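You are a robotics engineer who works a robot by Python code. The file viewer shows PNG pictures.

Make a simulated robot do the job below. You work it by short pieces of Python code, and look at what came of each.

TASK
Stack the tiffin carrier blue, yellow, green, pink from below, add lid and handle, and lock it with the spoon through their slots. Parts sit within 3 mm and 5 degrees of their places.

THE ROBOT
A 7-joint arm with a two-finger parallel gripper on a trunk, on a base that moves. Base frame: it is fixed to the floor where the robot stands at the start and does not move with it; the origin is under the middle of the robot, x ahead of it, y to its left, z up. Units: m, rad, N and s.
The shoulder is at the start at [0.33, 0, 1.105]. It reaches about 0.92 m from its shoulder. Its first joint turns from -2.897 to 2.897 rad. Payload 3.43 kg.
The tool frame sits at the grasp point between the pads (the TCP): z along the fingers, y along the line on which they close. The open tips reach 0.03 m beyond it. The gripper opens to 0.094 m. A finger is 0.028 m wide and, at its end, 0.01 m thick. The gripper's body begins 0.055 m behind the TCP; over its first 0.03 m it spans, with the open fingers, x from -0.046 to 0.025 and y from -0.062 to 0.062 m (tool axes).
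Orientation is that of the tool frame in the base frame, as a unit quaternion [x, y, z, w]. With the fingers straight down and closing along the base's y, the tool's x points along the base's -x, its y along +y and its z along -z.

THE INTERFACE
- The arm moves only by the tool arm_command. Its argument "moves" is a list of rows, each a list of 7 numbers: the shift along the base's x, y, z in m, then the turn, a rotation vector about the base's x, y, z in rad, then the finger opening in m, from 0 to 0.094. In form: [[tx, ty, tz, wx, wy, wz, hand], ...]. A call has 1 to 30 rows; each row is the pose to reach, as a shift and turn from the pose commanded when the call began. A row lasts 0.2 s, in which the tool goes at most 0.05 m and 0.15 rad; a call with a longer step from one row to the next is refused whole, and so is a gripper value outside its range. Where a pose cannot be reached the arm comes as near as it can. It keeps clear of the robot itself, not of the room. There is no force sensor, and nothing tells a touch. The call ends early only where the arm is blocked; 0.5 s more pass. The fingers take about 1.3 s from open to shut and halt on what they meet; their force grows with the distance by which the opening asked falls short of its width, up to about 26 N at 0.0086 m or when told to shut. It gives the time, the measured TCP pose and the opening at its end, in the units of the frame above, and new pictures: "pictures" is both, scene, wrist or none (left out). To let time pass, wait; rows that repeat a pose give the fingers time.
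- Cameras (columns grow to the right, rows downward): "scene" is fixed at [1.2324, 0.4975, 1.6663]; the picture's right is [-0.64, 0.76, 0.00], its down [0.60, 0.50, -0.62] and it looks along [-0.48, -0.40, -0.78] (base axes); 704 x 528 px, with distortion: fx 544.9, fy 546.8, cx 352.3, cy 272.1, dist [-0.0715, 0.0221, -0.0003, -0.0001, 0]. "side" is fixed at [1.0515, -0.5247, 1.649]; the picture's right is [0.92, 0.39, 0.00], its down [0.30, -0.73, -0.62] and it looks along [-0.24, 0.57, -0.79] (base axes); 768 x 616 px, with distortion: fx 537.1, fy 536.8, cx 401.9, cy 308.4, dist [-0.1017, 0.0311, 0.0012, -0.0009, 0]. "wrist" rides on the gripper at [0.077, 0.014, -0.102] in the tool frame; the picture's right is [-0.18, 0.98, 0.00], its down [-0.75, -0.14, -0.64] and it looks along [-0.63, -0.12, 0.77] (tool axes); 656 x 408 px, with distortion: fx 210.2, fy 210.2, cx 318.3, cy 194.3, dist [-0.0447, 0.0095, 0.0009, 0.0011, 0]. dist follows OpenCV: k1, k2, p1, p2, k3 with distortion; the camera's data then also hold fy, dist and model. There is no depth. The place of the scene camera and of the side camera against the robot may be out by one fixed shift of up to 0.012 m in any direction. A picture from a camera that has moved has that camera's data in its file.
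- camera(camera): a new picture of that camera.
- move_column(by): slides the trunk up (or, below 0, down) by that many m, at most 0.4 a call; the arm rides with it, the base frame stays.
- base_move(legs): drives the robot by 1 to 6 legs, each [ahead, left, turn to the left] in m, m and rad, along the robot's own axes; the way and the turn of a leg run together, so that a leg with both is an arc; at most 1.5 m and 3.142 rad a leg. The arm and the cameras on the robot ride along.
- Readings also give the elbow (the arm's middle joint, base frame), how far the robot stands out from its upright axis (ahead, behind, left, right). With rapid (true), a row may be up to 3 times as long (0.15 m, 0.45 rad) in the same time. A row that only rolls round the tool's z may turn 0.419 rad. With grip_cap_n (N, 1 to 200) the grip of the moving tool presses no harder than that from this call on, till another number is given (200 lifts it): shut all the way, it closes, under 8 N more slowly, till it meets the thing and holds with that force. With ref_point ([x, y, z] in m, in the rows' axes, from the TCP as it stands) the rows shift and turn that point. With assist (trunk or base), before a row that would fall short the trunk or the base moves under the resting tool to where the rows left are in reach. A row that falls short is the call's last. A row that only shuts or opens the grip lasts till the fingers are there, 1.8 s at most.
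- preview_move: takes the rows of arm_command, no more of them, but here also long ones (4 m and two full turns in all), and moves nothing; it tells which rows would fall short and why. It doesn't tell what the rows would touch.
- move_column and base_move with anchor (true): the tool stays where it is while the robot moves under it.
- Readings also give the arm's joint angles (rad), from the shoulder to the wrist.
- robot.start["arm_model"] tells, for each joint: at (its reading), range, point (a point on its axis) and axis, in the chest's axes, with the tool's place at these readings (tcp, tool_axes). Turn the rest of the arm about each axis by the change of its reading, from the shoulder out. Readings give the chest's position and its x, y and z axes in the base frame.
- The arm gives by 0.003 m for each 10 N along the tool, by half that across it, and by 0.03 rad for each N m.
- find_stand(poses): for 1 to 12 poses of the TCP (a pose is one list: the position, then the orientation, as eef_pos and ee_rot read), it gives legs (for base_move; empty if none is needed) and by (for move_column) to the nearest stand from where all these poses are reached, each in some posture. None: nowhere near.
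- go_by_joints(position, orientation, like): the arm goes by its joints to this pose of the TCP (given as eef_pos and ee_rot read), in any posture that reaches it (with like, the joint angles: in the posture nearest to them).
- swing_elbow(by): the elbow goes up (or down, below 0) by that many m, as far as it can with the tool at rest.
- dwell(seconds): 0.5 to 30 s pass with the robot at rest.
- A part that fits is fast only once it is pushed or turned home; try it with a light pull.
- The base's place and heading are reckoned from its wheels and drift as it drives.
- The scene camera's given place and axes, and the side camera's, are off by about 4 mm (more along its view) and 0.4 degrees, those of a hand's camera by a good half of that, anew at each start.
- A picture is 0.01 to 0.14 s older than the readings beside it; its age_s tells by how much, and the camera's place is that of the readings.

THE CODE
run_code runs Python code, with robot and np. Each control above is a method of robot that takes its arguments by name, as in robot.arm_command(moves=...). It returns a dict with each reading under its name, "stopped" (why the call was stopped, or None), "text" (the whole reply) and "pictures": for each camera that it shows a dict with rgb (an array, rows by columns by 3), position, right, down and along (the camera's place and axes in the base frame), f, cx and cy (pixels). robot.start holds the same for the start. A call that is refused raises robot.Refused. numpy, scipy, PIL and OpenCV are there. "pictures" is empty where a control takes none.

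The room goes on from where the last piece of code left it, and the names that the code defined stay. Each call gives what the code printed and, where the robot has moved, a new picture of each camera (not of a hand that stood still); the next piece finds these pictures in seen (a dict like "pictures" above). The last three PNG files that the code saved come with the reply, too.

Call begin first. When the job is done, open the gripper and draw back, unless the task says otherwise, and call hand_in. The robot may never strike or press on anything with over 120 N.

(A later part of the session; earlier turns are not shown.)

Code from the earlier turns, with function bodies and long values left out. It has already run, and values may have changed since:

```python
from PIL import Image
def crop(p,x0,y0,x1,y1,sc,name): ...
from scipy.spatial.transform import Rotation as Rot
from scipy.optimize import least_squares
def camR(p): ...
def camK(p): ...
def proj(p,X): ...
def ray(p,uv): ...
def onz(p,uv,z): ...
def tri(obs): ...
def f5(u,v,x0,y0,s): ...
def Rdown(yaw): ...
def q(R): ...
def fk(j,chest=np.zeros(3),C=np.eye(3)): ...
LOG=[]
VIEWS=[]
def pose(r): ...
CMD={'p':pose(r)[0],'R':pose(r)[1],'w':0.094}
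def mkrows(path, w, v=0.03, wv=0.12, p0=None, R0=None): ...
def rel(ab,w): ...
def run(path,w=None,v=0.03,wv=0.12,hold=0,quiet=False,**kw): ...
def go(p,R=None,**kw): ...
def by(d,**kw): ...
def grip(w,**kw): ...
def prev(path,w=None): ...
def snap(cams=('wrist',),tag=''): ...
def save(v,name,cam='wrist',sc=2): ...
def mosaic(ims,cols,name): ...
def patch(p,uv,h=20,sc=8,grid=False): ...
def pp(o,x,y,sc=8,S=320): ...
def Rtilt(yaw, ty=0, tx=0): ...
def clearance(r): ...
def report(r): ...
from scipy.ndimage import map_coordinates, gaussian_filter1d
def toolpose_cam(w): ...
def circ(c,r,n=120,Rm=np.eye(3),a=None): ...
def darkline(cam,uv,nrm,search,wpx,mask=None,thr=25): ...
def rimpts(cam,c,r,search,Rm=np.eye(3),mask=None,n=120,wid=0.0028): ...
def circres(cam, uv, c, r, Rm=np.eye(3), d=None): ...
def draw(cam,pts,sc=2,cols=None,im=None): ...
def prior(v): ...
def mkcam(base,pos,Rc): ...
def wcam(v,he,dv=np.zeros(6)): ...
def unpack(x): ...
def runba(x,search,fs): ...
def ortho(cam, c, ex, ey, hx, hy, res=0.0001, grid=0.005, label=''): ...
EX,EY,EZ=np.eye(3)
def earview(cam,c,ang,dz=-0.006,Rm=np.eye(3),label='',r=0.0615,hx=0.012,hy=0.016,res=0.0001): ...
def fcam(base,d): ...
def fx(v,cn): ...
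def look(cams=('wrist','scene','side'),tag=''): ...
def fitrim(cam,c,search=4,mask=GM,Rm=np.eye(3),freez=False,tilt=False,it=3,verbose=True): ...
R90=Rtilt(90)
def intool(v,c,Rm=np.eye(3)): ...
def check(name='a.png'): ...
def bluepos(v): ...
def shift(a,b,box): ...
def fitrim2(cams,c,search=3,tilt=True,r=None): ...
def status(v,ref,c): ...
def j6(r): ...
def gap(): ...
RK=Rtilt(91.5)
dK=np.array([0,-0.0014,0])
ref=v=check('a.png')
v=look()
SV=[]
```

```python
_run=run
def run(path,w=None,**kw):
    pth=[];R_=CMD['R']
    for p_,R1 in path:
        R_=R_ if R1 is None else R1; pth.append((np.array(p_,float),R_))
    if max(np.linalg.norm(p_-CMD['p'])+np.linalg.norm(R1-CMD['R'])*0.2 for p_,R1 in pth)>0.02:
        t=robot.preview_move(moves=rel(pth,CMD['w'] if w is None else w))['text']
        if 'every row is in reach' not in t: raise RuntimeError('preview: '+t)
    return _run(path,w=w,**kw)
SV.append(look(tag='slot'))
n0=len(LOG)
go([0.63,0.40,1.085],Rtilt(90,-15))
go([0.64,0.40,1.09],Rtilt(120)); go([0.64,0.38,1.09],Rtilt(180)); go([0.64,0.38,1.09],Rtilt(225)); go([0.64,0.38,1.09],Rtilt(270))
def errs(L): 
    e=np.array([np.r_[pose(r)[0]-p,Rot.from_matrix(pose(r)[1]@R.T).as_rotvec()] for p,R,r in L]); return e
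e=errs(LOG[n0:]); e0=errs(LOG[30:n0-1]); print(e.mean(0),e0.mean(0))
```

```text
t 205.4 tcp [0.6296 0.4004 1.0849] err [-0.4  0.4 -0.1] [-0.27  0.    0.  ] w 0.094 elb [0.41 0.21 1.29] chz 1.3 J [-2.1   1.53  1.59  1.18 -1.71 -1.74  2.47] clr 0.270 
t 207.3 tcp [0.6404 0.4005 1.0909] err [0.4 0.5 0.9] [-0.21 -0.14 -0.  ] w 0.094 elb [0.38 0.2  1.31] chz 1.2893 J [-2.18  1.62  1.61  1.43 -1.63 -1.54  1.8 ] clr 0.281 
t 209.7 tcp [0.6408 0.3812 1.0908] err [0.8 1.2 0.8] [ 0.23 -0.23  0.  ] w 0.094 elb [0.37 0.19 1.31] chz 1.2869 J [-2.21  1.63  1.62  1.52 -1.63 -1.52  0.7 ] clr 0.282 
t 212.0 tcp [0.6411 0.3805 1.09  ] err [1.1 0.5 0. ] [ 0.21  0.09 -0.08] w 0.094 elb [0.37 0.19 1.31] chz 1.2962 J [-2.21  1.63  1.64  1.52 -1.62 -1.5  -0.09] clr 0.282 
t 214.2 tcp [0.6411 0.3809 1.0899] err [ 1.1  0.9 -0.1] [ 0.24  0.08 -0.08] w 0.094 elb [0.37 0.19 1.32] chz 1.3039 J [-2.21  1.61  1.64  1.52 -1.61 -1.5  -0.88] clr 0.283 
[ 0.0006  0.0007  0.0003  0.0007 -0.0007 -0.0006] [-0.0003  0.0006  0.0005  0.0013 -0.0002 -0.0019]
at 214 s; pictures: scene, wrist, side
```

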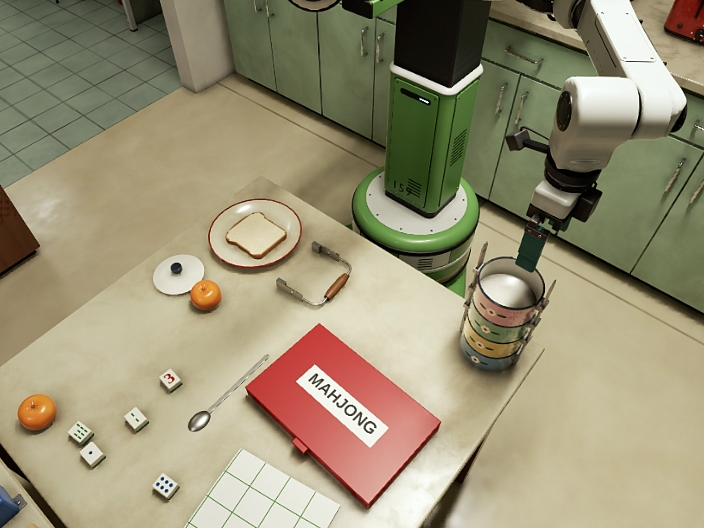

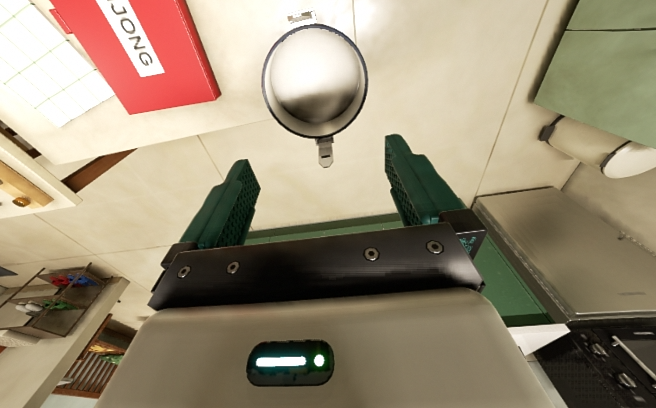

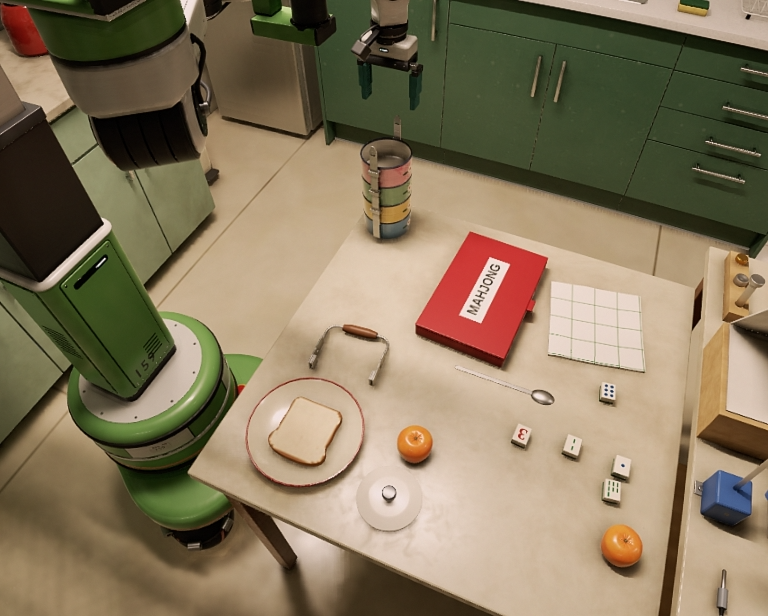

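```python
CMD['p']=CMD['p']+[0.0008,0,0]
for p,a in [([0.655,0.385,1.065],(270,0,0)),([0.655,0.345,1.065],(270,-25,0)),([0.655,0.27,1.062],(270,-30,0)),([0.655,0.235,1.03],(270,-35,0))]:
    go(p,Rtilt(*a)); SV.append(look(tag='slot'))
go([0.655,0.235,1.07],Rtilt(270,-20))
mosaic([v['wrist']['rgb'] for v in SV],3,'a.png')
TOP=np.array([0.6394,0.3568,0.9513])
def refine(v,c=None):
    # shift the hand camera so that the top rim falls where it is known to be
    c=TOP if c is None else c
    cc,_,pts=fitrim(v['c'],c,freez=True,verbose=False); print('  rim seen at',cc-c,len(pts))
    return mkcam(v['c'],v['c']['position']-(cc-c),camR(v['c']).T)
for v in SV: v['cr']=refine(v)
ims=[]
for k,v in enumerate(SV):
    s_=1 if v['c']['position'][1]>0.357 else -1
    ims.append(ortho(v['cr'],[0.6394,0.3568-0.062+s_*0.0013,0.99],EX,EZ,0.013,0.022,label='A%d'%k))
for k,v in enumerate(SV):
    s_=1 if v['c']['position'][1]>0.419 else -1
    ims.append(ortho(v['cr'],[0.6394,0.3568+0.062+s_*0.0013,0.99],EX,EZ,0.013,0.022,label='B%d'%k))
mosaic(ims,7,'b.png')
```

```text
t 214.9 tcp [0.6542 0.3859 1.0658] err [-0.8  0.9  0.8] [ 0.24  0.08 -0.08] w 0.094 elb [0.38 0.2  1.3 ] chz 1.304 J [-2.17  1.57  1.66  1.48 -1.57 -1.48 -0.88] clr 0.258 
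t 216.4 tcp [0.6554 0.3444 1.0651] err [ 0.4 -0.6  0.1] [ 0.32 -0.32 -0.07] w 0.094 elb [0.34 0.17 1.32] chz 1.2986 J [-2.3   1.64  1.68  1.97 -1.16 -1.3  -1.32] clr 0.240 
t 217.7 tcp [0.6548 0.2708 1.0638] err [-0.2  0.8  1.8] [ 0.33 -0.09 -0.28] w 0.094 elb [0.33 0.17 1.32] chz 1.2994 J [-2.34  1.64  1.7   2.27 -1.   -1.41 -1.58] clr 0.260 
t 218.4 tcp [0.6541 0.2355 1.0316] err [-0.9  0.5  1.6] [ 0.49  0.1  -0.05] w 0.094 elb [0.34 0.17 1.29] chz 1.2968 J [-2.3   1.59  1.8   2.41 -0.8  -1.5  -1.76] clr 0.257 
t 220.2 tcp [0.655  0.2345 1.0695] err [ 0.  -0.5 -0.5] [ 0.19  0.01 -0.08] w 0.094 elb [0.33 0.16 1.33] chz 1.297 J [-2.34  1.66  1.66  2.27 -1.22 -1.42 -1.54] clr 0.281 
  rim seen at [ 0.0005 -0.0002  0.0002] 117
  rim seen at [ 0.0007 -0.0008 -0.0005] 100
  rim seen at [-0.0005 -0.0002 -0.0009] 106
  rim seen at [ 0.001  -0.0014  0.0009] 120
  rim seen at [ 0.0002 -0.0011 -0.0002] 106
  rim seen at [ 0.0004 -0.0022  0.0003] 60
  rim seen at [ 0.0003 -0.     -0.0018] 39
at 220 s; pictures: scene, wrist, side, a.png, b.png
```

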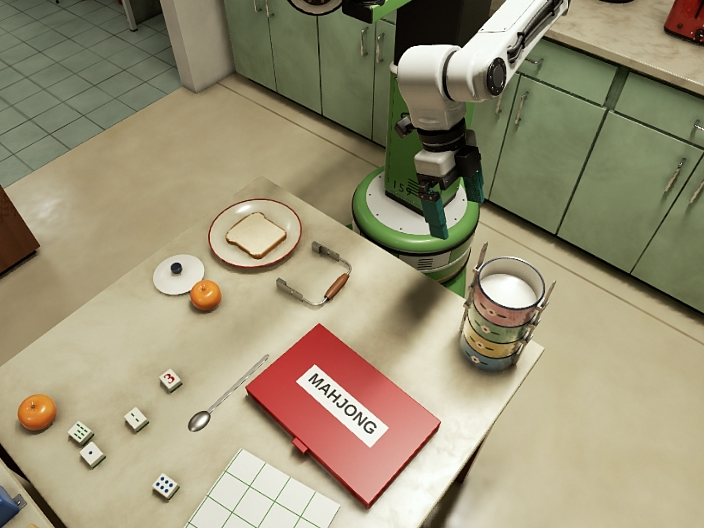

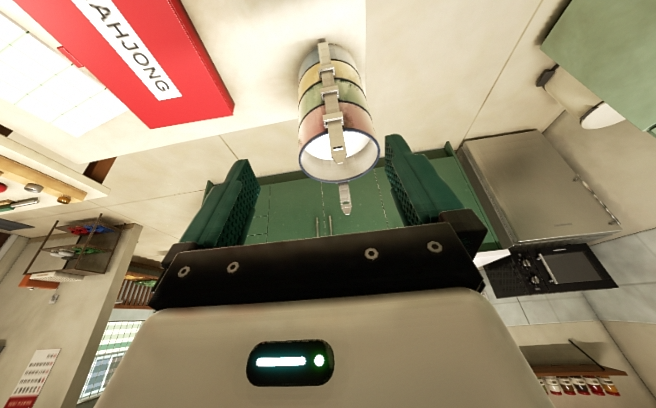

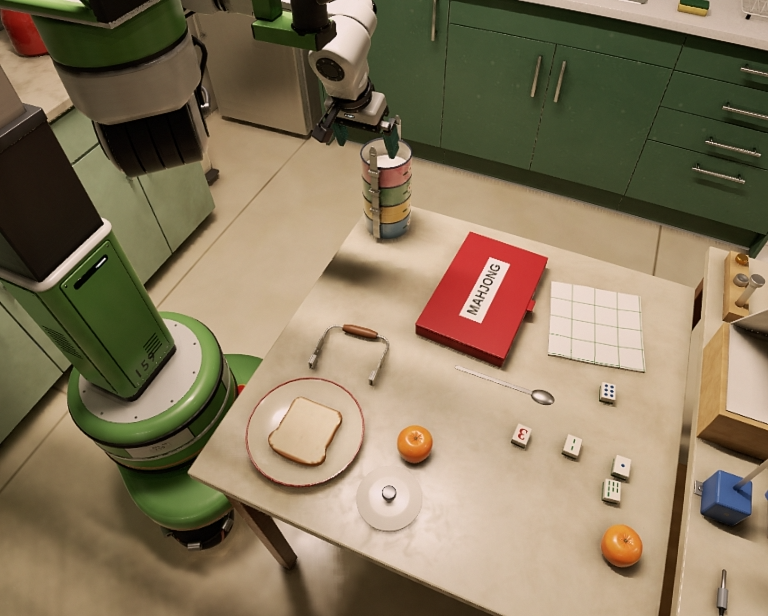

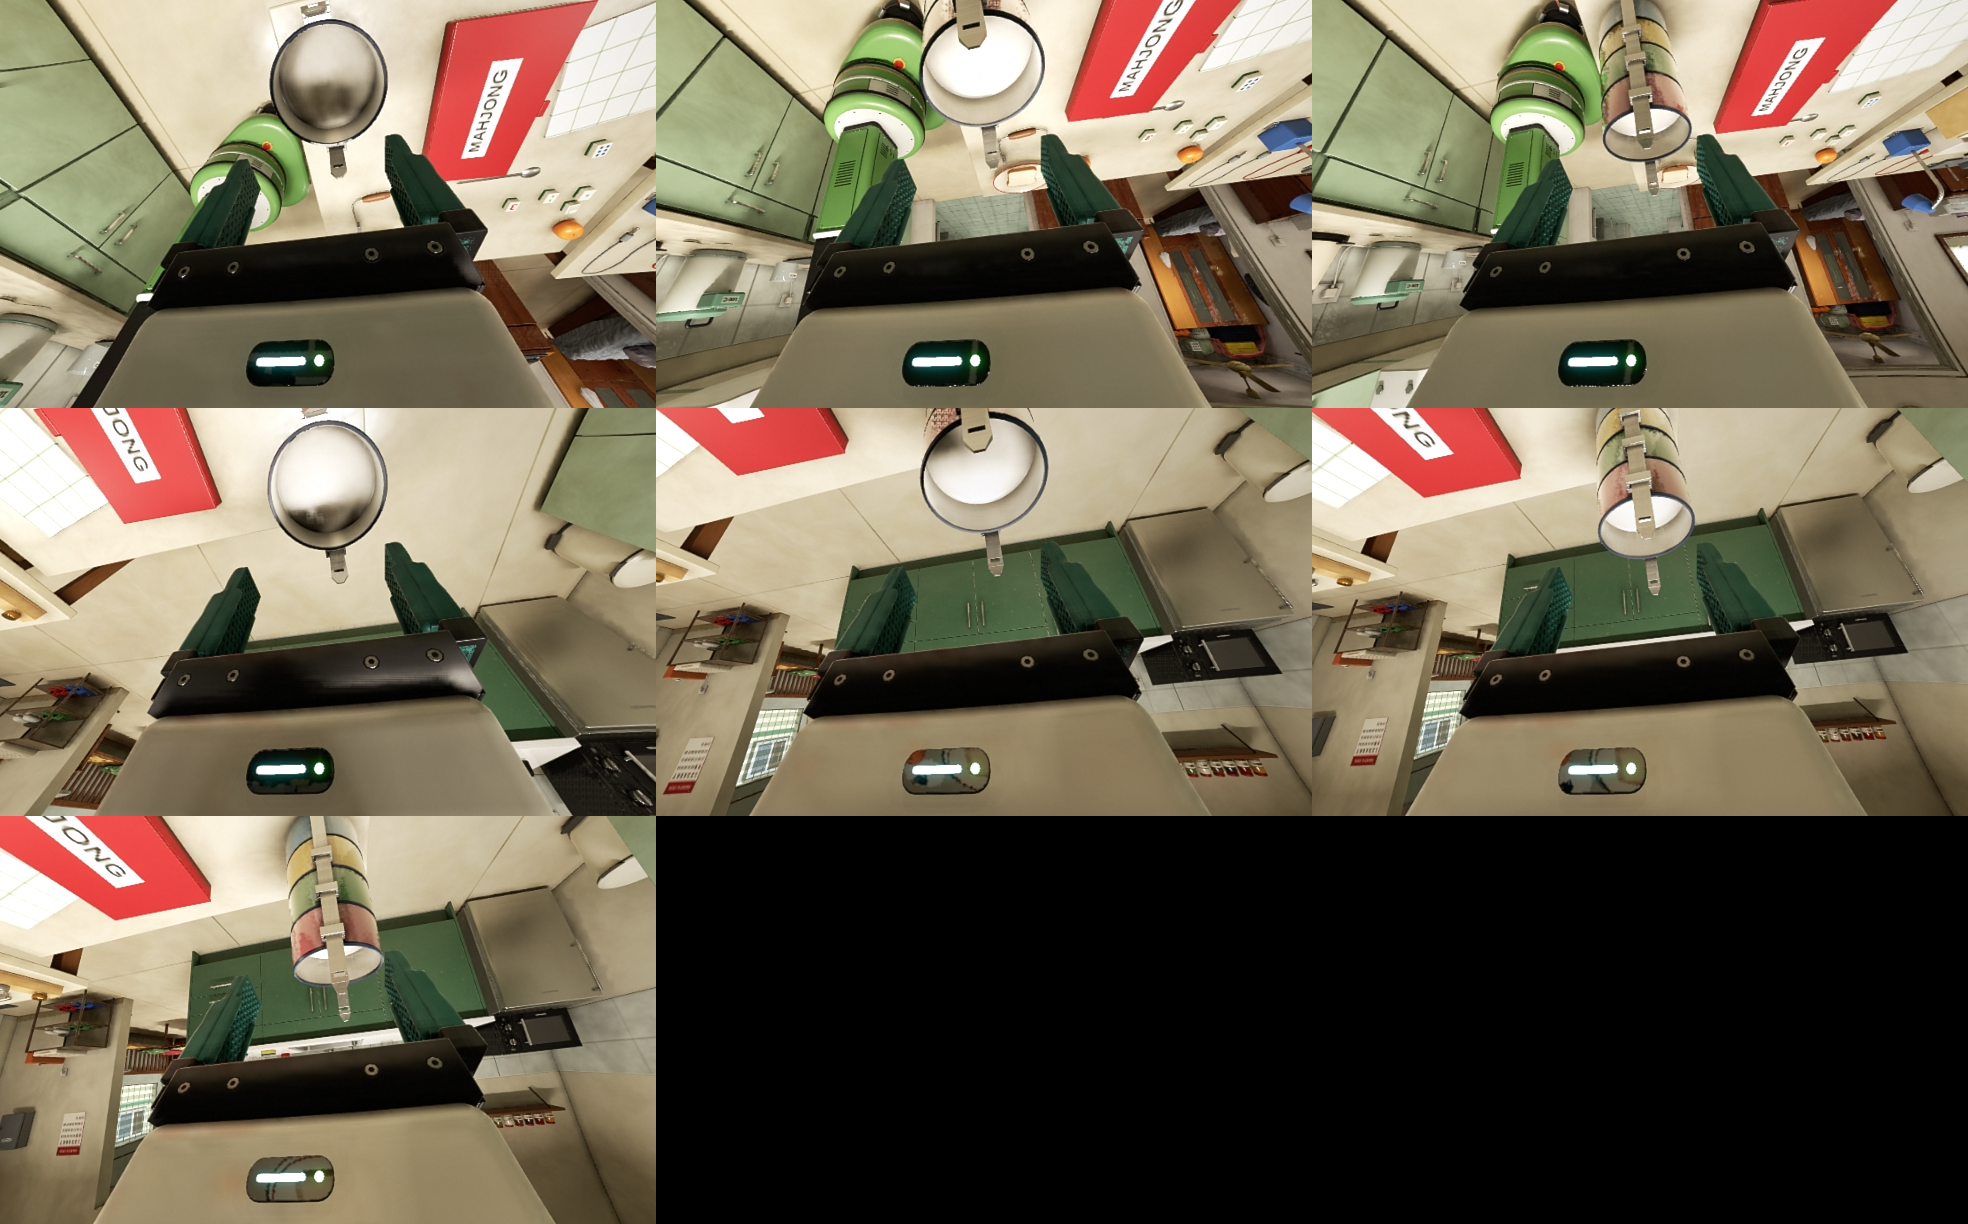

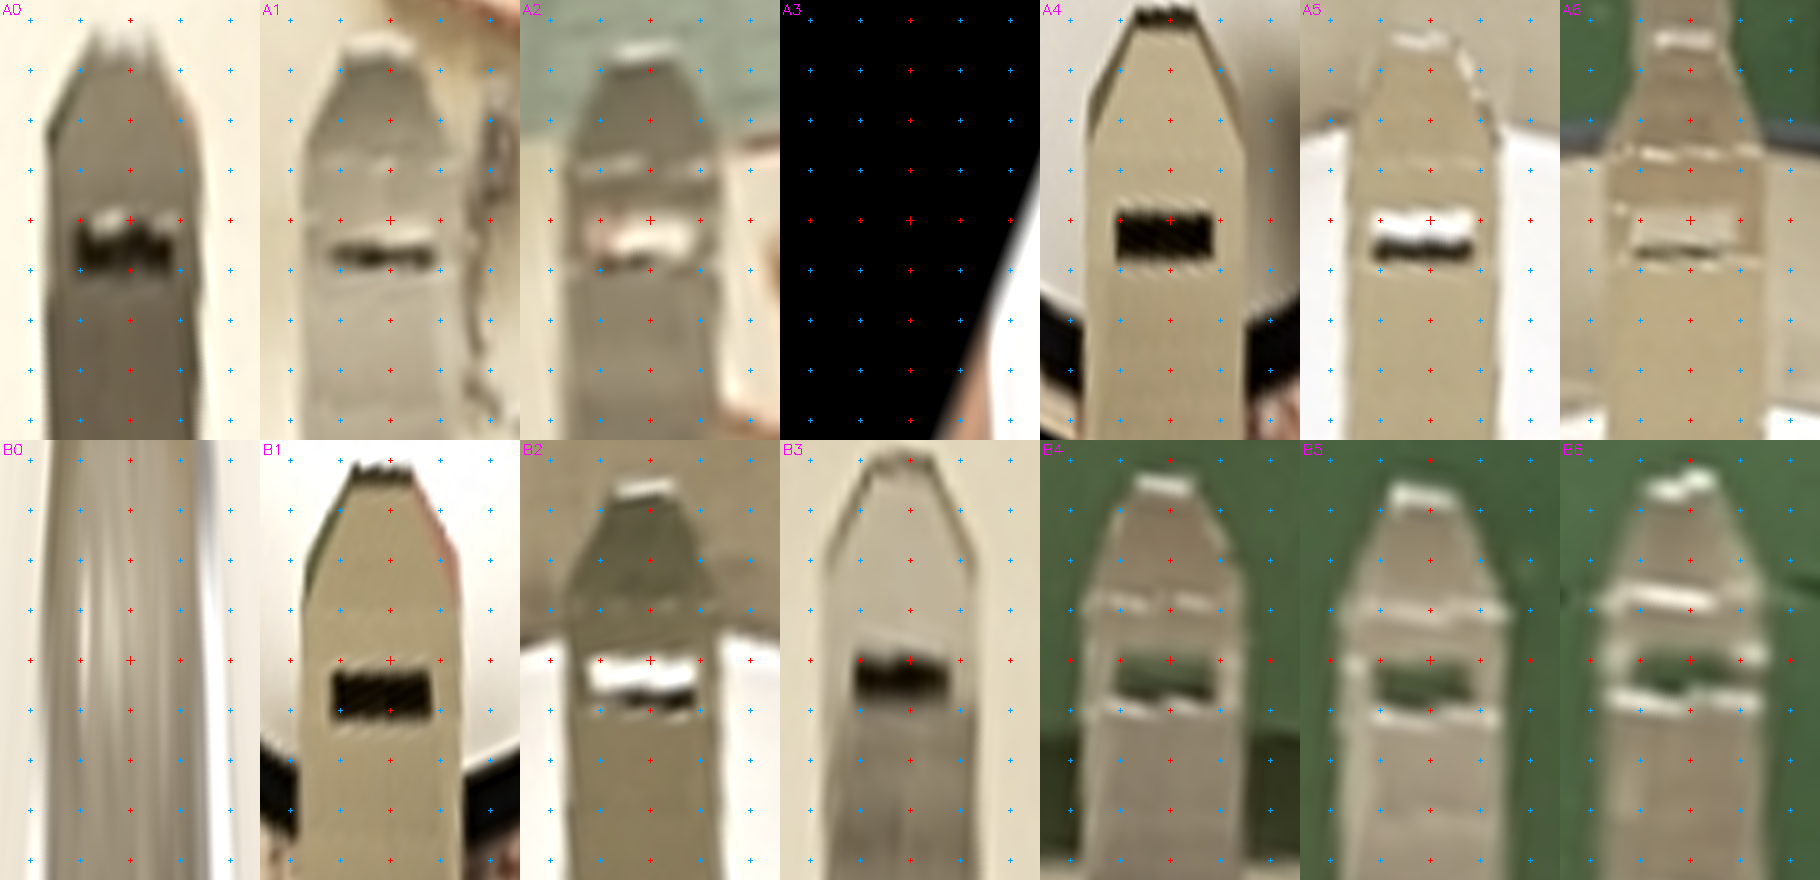

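```python
run([([0.72,0.26,1.07],Rtilt(240)),([0.86,0.28,1.02],Rtilt(200)),([0.92,0.05,0.93],Rtilt(180)),([0.912,-0.2527,0.88],Rtilt(180))],w=0.05)
LV=[]
for p,a in [([0.912,-0.2527,0.83],(180,0,0)),([0.87,-0.26,0.82],(180,-25,0)),([0.912,-0.2527,0.83],(135,0,0)),([0.912,-0.2527,0.83],(100,0,0))]:
    go(p,Rtilt(*a)); LV.append(look(tag='lid'))
mosaic([patch(v['wrist'],proj(v['c'],[0.912,-0.2527,0.755])[0],90,4) for v in LV],2,'a.png')
```

```text
t 229.1 tcp [ 0.9105 -0.2533  0.8799] err [-1.5 -0.6 -0.1] [ 0.23 -0.23  0.11] w 0.05 elb [0.83 0.07 1.12] chz 1.2979 J [-0.74  1.1   1.81  1.89 -1.05 -1.52 -1.22] clr 0.317 
t 230.0 tcp [ 0.9096 -0.2538  0.828 ] err [-2.4 -1.1 -2. ] [ 0.23 -0.23  0.  ] w 0.05 elb [0.82 0.06 1.1 ] chz 1.298 J [-0.75  1.04  1.88  1.8  -0.97 -1.43 -1.18] clr 0.310 
t 231.7 tcp [ 0.8704 -0.2595  0.8183] err [ 0.4  0.5 -1.7] [-0.11 -0.43 -0.02] w 0.05 elb [0.79 0.06 1.08] chz 1.2987 J [-0.81  1.    2.11  2.13 -0.36 -1.48 -1.55] clr 0.286 
t 234.1 tcp [ 0.9128 -0.253   0.8296] err [ 0.8 -0.3 -0.4] [-0.36  0.03 -0.28] w 0.05 elb [0.87 0.05 1.18] chz 1.2972 J [-0.61  1.28  2.07  1.78 -1.16 -1.17 -0.54] clr 0.378 
t 236.1 tcp [ 0.9109 -0.2512  0.8294] err [-1.1  1.5 -0.6] [-0.25  0.06 -0.34] w 0.05 elb [0.88 0.03 1.2 ] chz 1.2969 J [-0.55  1.37  2.14  1.78 -1.22 -1.07  0.03] clr 0.404
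at 236 s; pictures: scene, wrist, side, a.png
```

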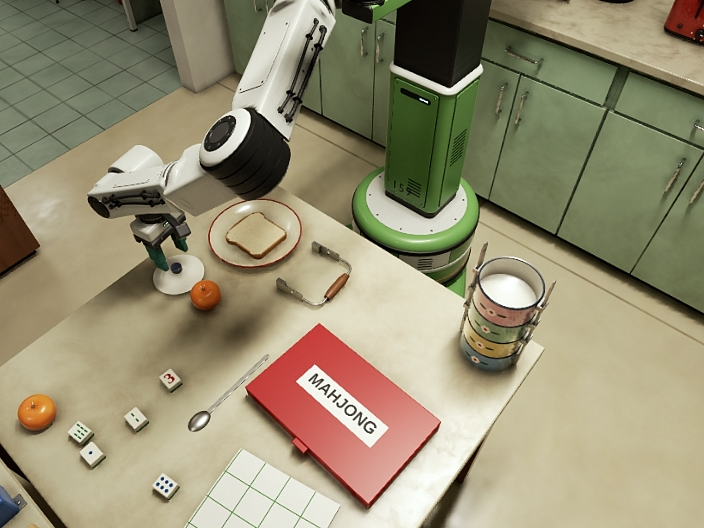

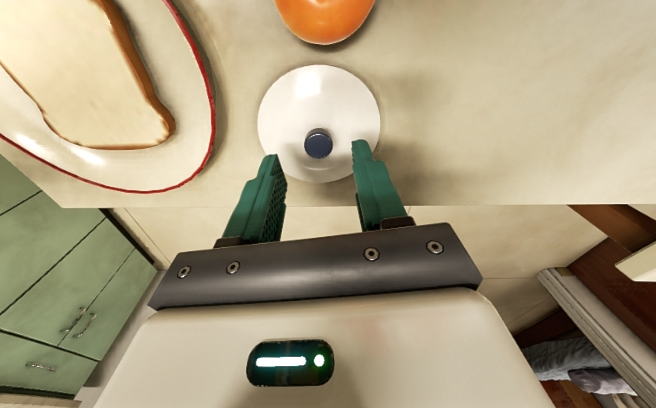

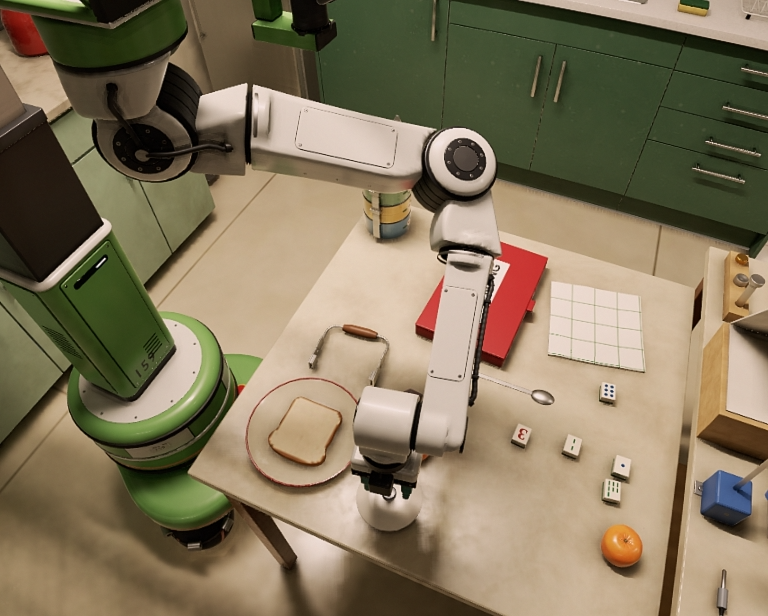

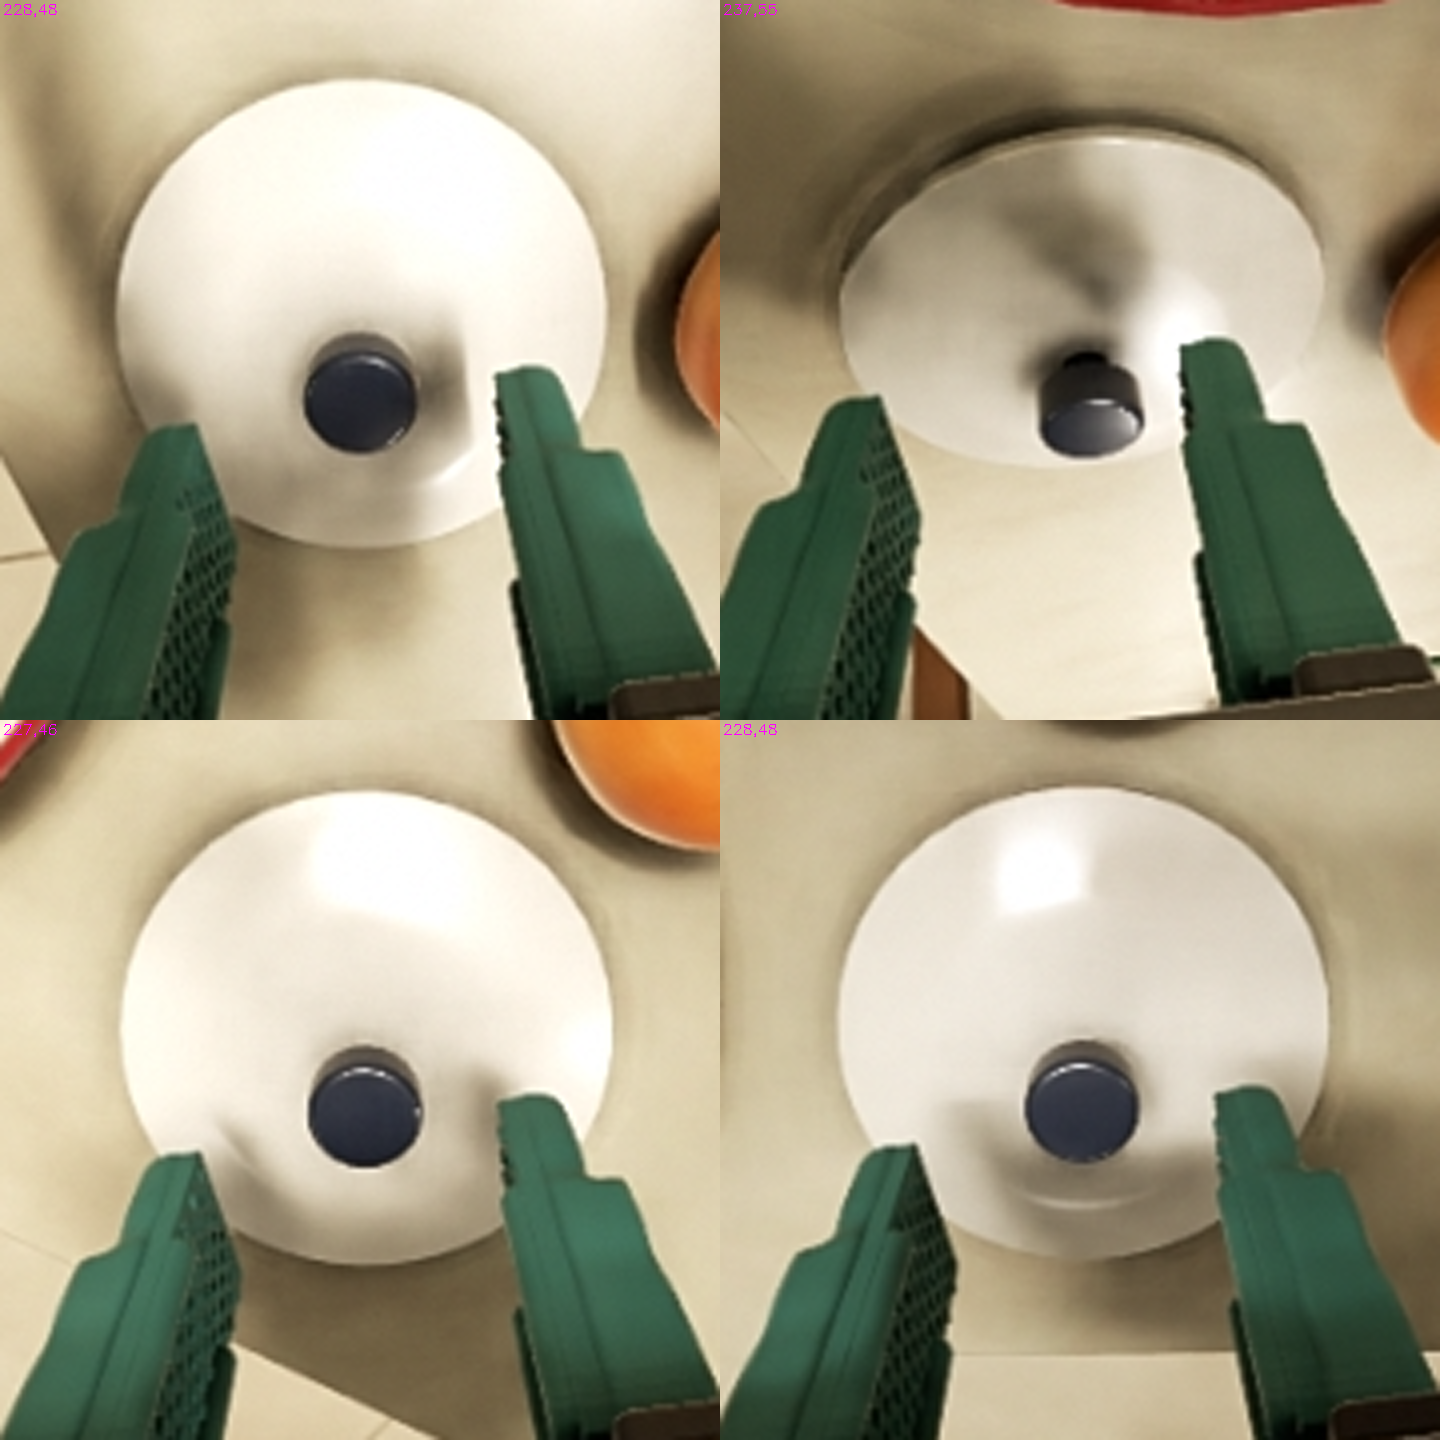

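```python
def p4(o,x,y): return pp(o,x,y,4,720)
K,e=tri([(LV[0]['c'],p4((228,48),361,402)),(LV[1]['c'],p4((237,55),1092,428)),(LV[2]['c'],p4((227,46),365,1116)),(LV[3]['c'],p4((228,48),1082,1112))]); print(K,e)
def edgepts(cam,X,search,sign,mask=None,ch=2,thr=8,closed=True):
    # step edges along a closed curve; sign>0: brighter inside
    g=cam['rgb'][...,ch].astype(np.float32); uv=proj(cam,X); tg=np.roll(uv,-1,0)-np.roll(uv,1,0); tg/=np.linalg.norm(tg,axis=1,keepdims=True)
    n=np.stack([tg[:,1],-tg[:,0]],1); n*=np.sign(((uv-uv.mean(0))*n).sum(1))[:,None]; out=[]
    t=np.arange(-search-1,search+1.01,0.25)
    for u,nn in zip(uv,n):
        P_=u+t[:,None]*nn
        if P_.min()<1 or P_[:,0].max()>g.shape[1]-2 or P_[:,1].max()>g.shape[0]-2: continue
        c=cam['rgb'][P_[:,1].astype(int),P_[:,0].astype(int)].astype(int)
        if (c[:,1]-c[:,0]).max()>12: continue
        pr=-sign*gaussian_filter1d(map_coordinates(g,[P_[:,1],P_[:,0]],order=1),2,order=1)*4
        i=np.argmax(pr[4:-4])+4
        if pr[i]<thr: continue
        d=0.5*(pr[i-1]-pr[i+1])/(pr[i-1]-2*pr[i]+pr[i+1]+1e-9); out.append(u+(t[i]+0.25*np.clip(d,-1,1))*nn)
    return np.array(out).reshape(-1,2)
p=np.array([K[0],K[1],0.748,0.055])
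for srch in (5,2):
    ob=[(v['c'],edgepts(v['c'],circ(p[:3],p[3],90),srch,1)) for v in LV+[VIEWS[26]]]
    o=least_squares(lambda p:np.concatenate([circres(c,u,p[:3],p[3]) for c,u in ob])/0.4,p,loss='cauchy',x_scale=1e-3); p=o.x
    print(p,np.median(np.abs(o.fun))*0.4,[len(u) for c,u in ob])
LID=p.copy()
c=LV[1]['c']
im=draw(c,[proj(c,circ([K[0],K[1],z],r_,60)) for z,r_ in ((K[2],0.0105),(K[2]-0.011,0.0105),(0.755,0.006),(p[2],p[3]))],8)
Image.fromarray(im[640:1500,2000:3200]).save('a.png')
```

```text
[ 0.9127 -0.2521  0.7725] [array([ 0.6, -0.2]), array([ 0. , -0.3]), array([-0. ,  0.3]), array([0.1, 0.5])]
[ 0.9129 -0.2525  0.7481  0.0556] 0.31351637851085634 [73, 69, 73, 73, 87]
[ 0.9129 -0.2525  0.7481  0.0556] 0.3119550004181144 [75, 71, 75, 75, 87]
at 236 s; pictures: a.png
```

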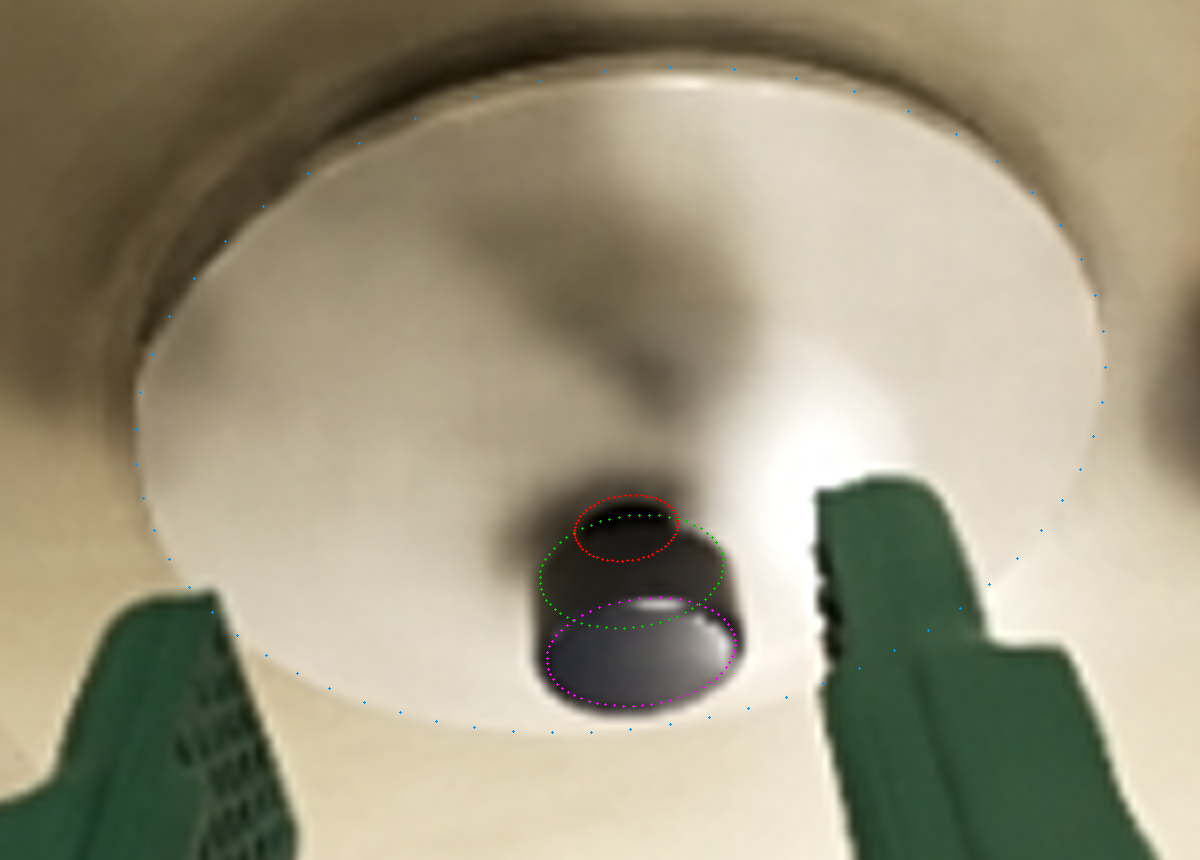

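```python
RL=Rtilt(135)
go([0.9130,-0.2525,0.82],RL,w=0.04); go([0.9130,-0.2525,0.7903],RL,v=0.008)
v0=look()
grip(0.028,quiet=True); grip(0.0,hold=3)
by([0,0,0.015],v=0.005); by([0,0,0.09],v=0.02); v=look()
def fitlid(cam,c0,Rm=np.eye(3),sign=1,tilt=True):
    p=np.zeros(5)
    un=lambda p:(c0+p[:3],Rot.from_rotvec([p[3],p[4],0]).as_matrix()@Rm if tilt else Rm)
    for srch in (5,2):
        c,R_=un(p); u=edgepts(cam,circ(c,LID[3],120,R_),srch,sign)
        o=least_squares(lambda p:np.r_[circres(cam,u,un(p)[0],LID[3],un(p)[1])/0.4,p*1e-2],p,loss='cauchy',x_scale=1e-3); p=o.x
    print('lid',un(p)[0],np.degrees(p[3:]),len(u),np.median(np.abs(o.fun))*0.4); return un(p)
for vv in (v0,v): fitlid(vv['tc'],np.array([0,0,0.0422])); fitlid(vv['tc'],np.array([0,0,0.0422]),tilt=False)
mosaic([patch(vv['wrist'],(318,140),100,4) for vv in (v0,v)],2,'a.png')
```

```text
t 238.0 tcp [ 0.914  -0.2519  0.8189] err [ 1.   0.6 -1.1] [-0.26 -0.02  0.08] w 0.0398 elb [0.87 0.04 1.17] chz 1.2982 J [-0.6   1.26  2.07  1.75 -1.14 -1.16 -0.53] clr 0.375 
t 239.4 tcp [ 0.9117 -0.252   0.7897] err [-1.3  0.5 -0.6] [-0.26 -0.02 -0.03] w 0.0398 elb [0.87 0.04 1.16] chz 1.2981 J [-0.59  1.22  2.11  1.69 -1.12 -1.11 -0.51] clr 0.372 
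t 241.5 tcp [ 0.9134 -0.2524  0.7891] err [ 0.4  0.1 -1.2] [-0.26 -0.02 -0.03] w 0.0224 elb [0.86 0.04 1.16] chz 1.2982 J [-0.59  1.22  2.11  1.69 -1.12 -1.11 -0.51] clr 0.372 
t 243.2 tcp [ 0.9124 -0.2527  0.8054] err [-0.6 -0.2  0.1] [-0.11  0.04 -0.03] w 0.0224 elb [0.87 0.04 1.16] chz 1.2982 J [-0.6   1.24  2.09  1.72 -1.13 -1.14 -0.52] clr 0.373 
t 244.8 tcp [ 0.9141 -0.2528  0.8943] err [ 1.1 -0.3 -1. ] [-0.26 -0.02 -0.03] w 0.0224 elb [0.88 0.05 1.21] chz 1.2967 J [-0.63  1.38  1.98  1.89 -1.25 -1.25 -0.57] clr 0.389 
lid [ 0.0008 -0.      0.0415] [-0.1147 -0.0168] 92 0.08064401598971646
lid [ 0.0008 -0.      0.0415] [0. 0.] 92 0.08421165739084623
lid [-0.0001 -0.      0.041 ] [-0.0173  0.3599] 78 0.06378335910815318
lid [-0.0001 -0.      0.041 ] [0. 0.] 78 0.07042290002148104
at 245 s; pictures: scene, wrist, side, a.png
```

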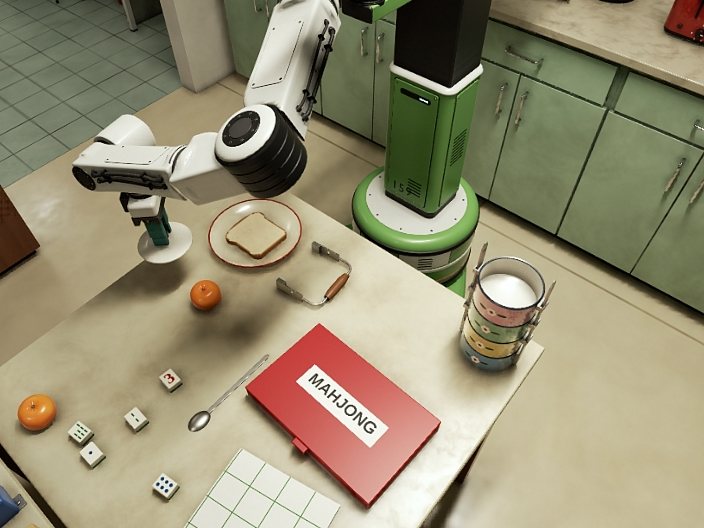

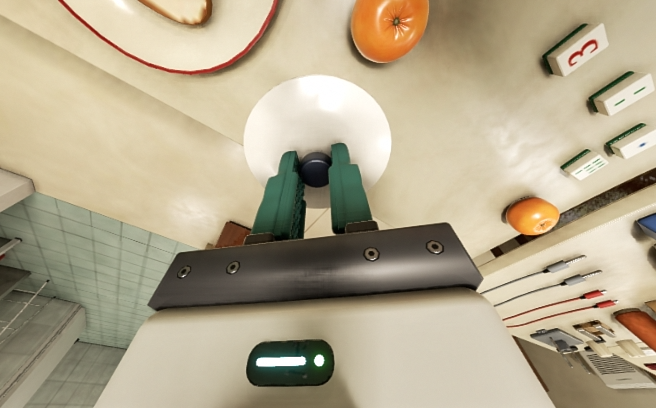

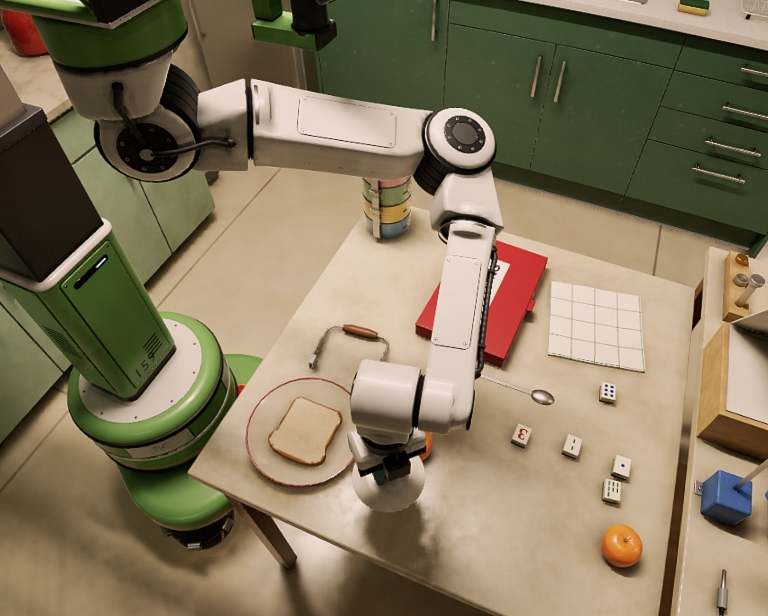

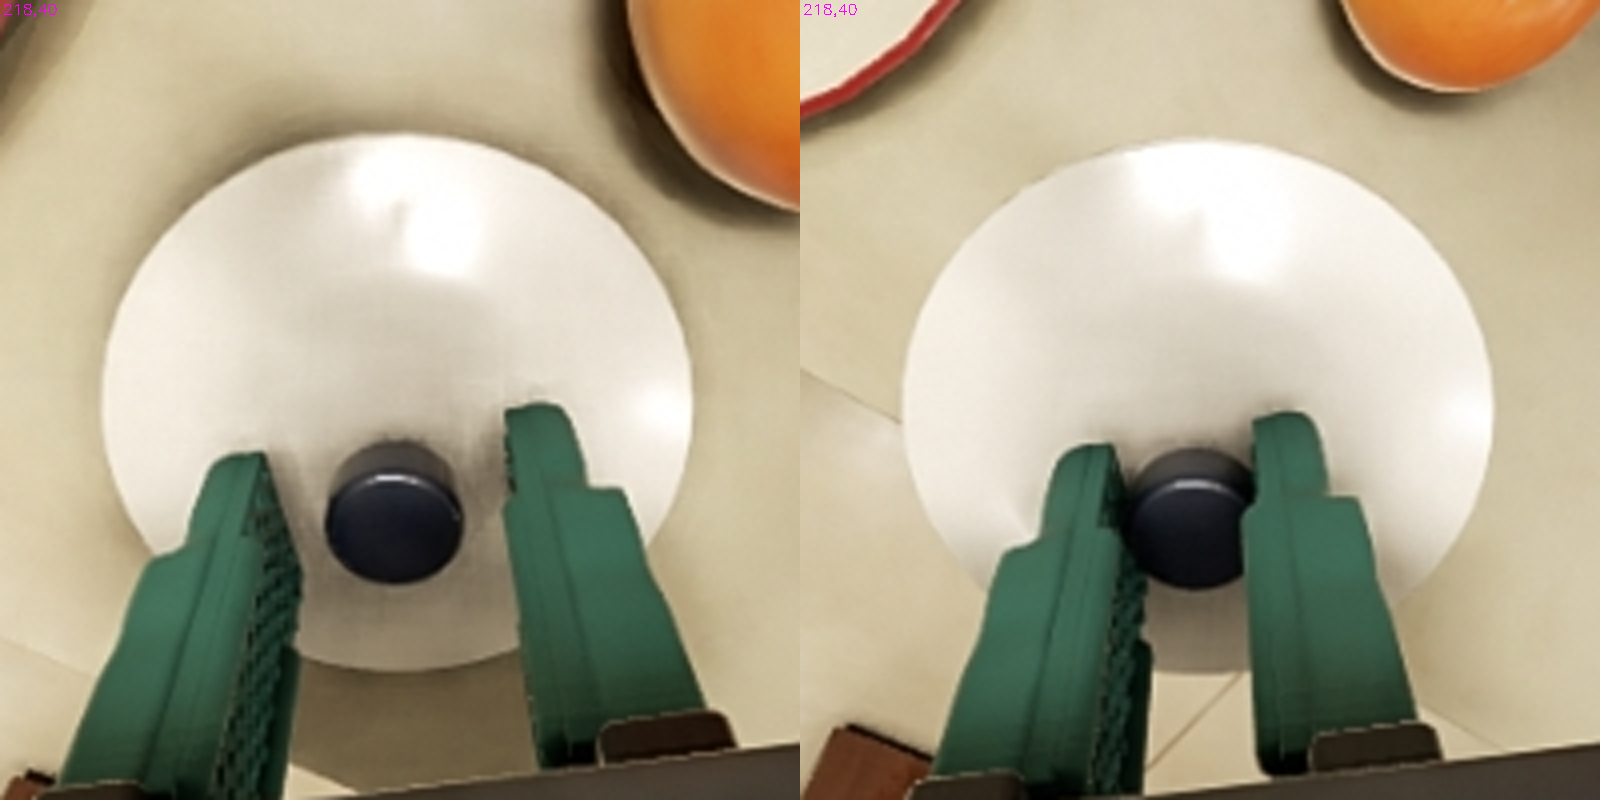

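```python
run([([0.94,0.05,0.95],RL),([0.86,0.30,1.0],RL),([0.80,0.356,1.09],RL),([0.6394,0.3562,1.09],RL)])
v=look(); fitlid(v['tc'],np.array([0,0,0.041])); print(fitrim2([v['scenec'],v['sidec']],TOP))
go([0.6394,0.3562,1.03],RL,v=0.012)
go([0.6394,0.3562,1.010],RL,v=0.005); v=look(); fitlid(v['tc'],np.array([0,0,0.041]))
def tops(v,name,z=0.96):
    mosaic([patch(v['scene'],proj(v['scenec'],[0.6394,0.3566,z])[0],55,6),patch(v['side'],proj(v['sidec'],[0.6394,0.3566,z])[0],41,8),patch(v['wrist'],(318,140),110,3)],3,name)
tops(v,'a.png')
def lidfix(v,z):
    p=np.array([0.6394,0.3566,z,0,0])
    un=lambda p:(p[:3],Rot.from_rotvec([p[3],p[4],0]).as_matrix())
    for srch in (2,1.5):
        ob=[(c,edgepts(c,circ(un(p)[0],LID[3],120,un(p)[1]),srch,1,thr=10)) for c in (v['scenec'],v['sidec'])]
        o=least_squares(lambda p:np.concatenate([circres(c,u,un(p)[0],LID[3],un(p)[1]) for c,u in ob])/0.25,p,loss='cauchy',x_scale=1e-3); p=o.x
    print('  lid by fixed cams',p[:3],np.degrees(p[3:]),[len(u) for c,u in ob],np.median(np.abs(o.fun))*0.25); return p
lidfix(v,0.969)
```

```text
t 253.6 tcp [0.6384 0.354  1.0891] err [-1.  -2.2 -0.9] [-0.19 -0.17 -0.18] w 0.0224 elb [0.36 0.18 1.32] chz 1.3127 J [-2.25  1.57  1.63  1.62 -1.57 -1.52  1.42] clr 0.284 
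lid [0.0002 0.0001 0.0406] [ 0.3397 -0.3483] 70 0.15466184486483794
(array([0.6395, 0.3566, 0.9512]), array([-0.25, -0.49]), [65, 51])
t 255.5 tcp [0.6391 0.3571 1.0295] err [-0.3  0.9 -0.5] [-0.36  0.03 -0.03] w 0.0224 elb [0.36 0.18 1.28] chz 1.3127 J [-2.24  1.48  1.69  1.59 -1.48 -1.46  1.43] clr 0.226 
t 257.2 tcp [0.6388 0.3563 1.0109] err [-0.6  0.1  0.9] [-0.26 -0.02 -0.03] w 0.0224 elb [0.36 0.18 1.27] chz 1.3152 J [-2.24  1.45  1.72  1.58 -1.46 -1.43  1.44] clr 0.208 
lid [ 0.0004 -0.0001  0.041 ] [ 0.0569 -1.0493] 67 0.122411158852203
  lid by fixed cams [0.6391 0.3562 0.9691] [0.2237 0.9401] [81, 98] 0.14503052844342365
at 257 s; pictures: scene, wrist, side, a.png
```

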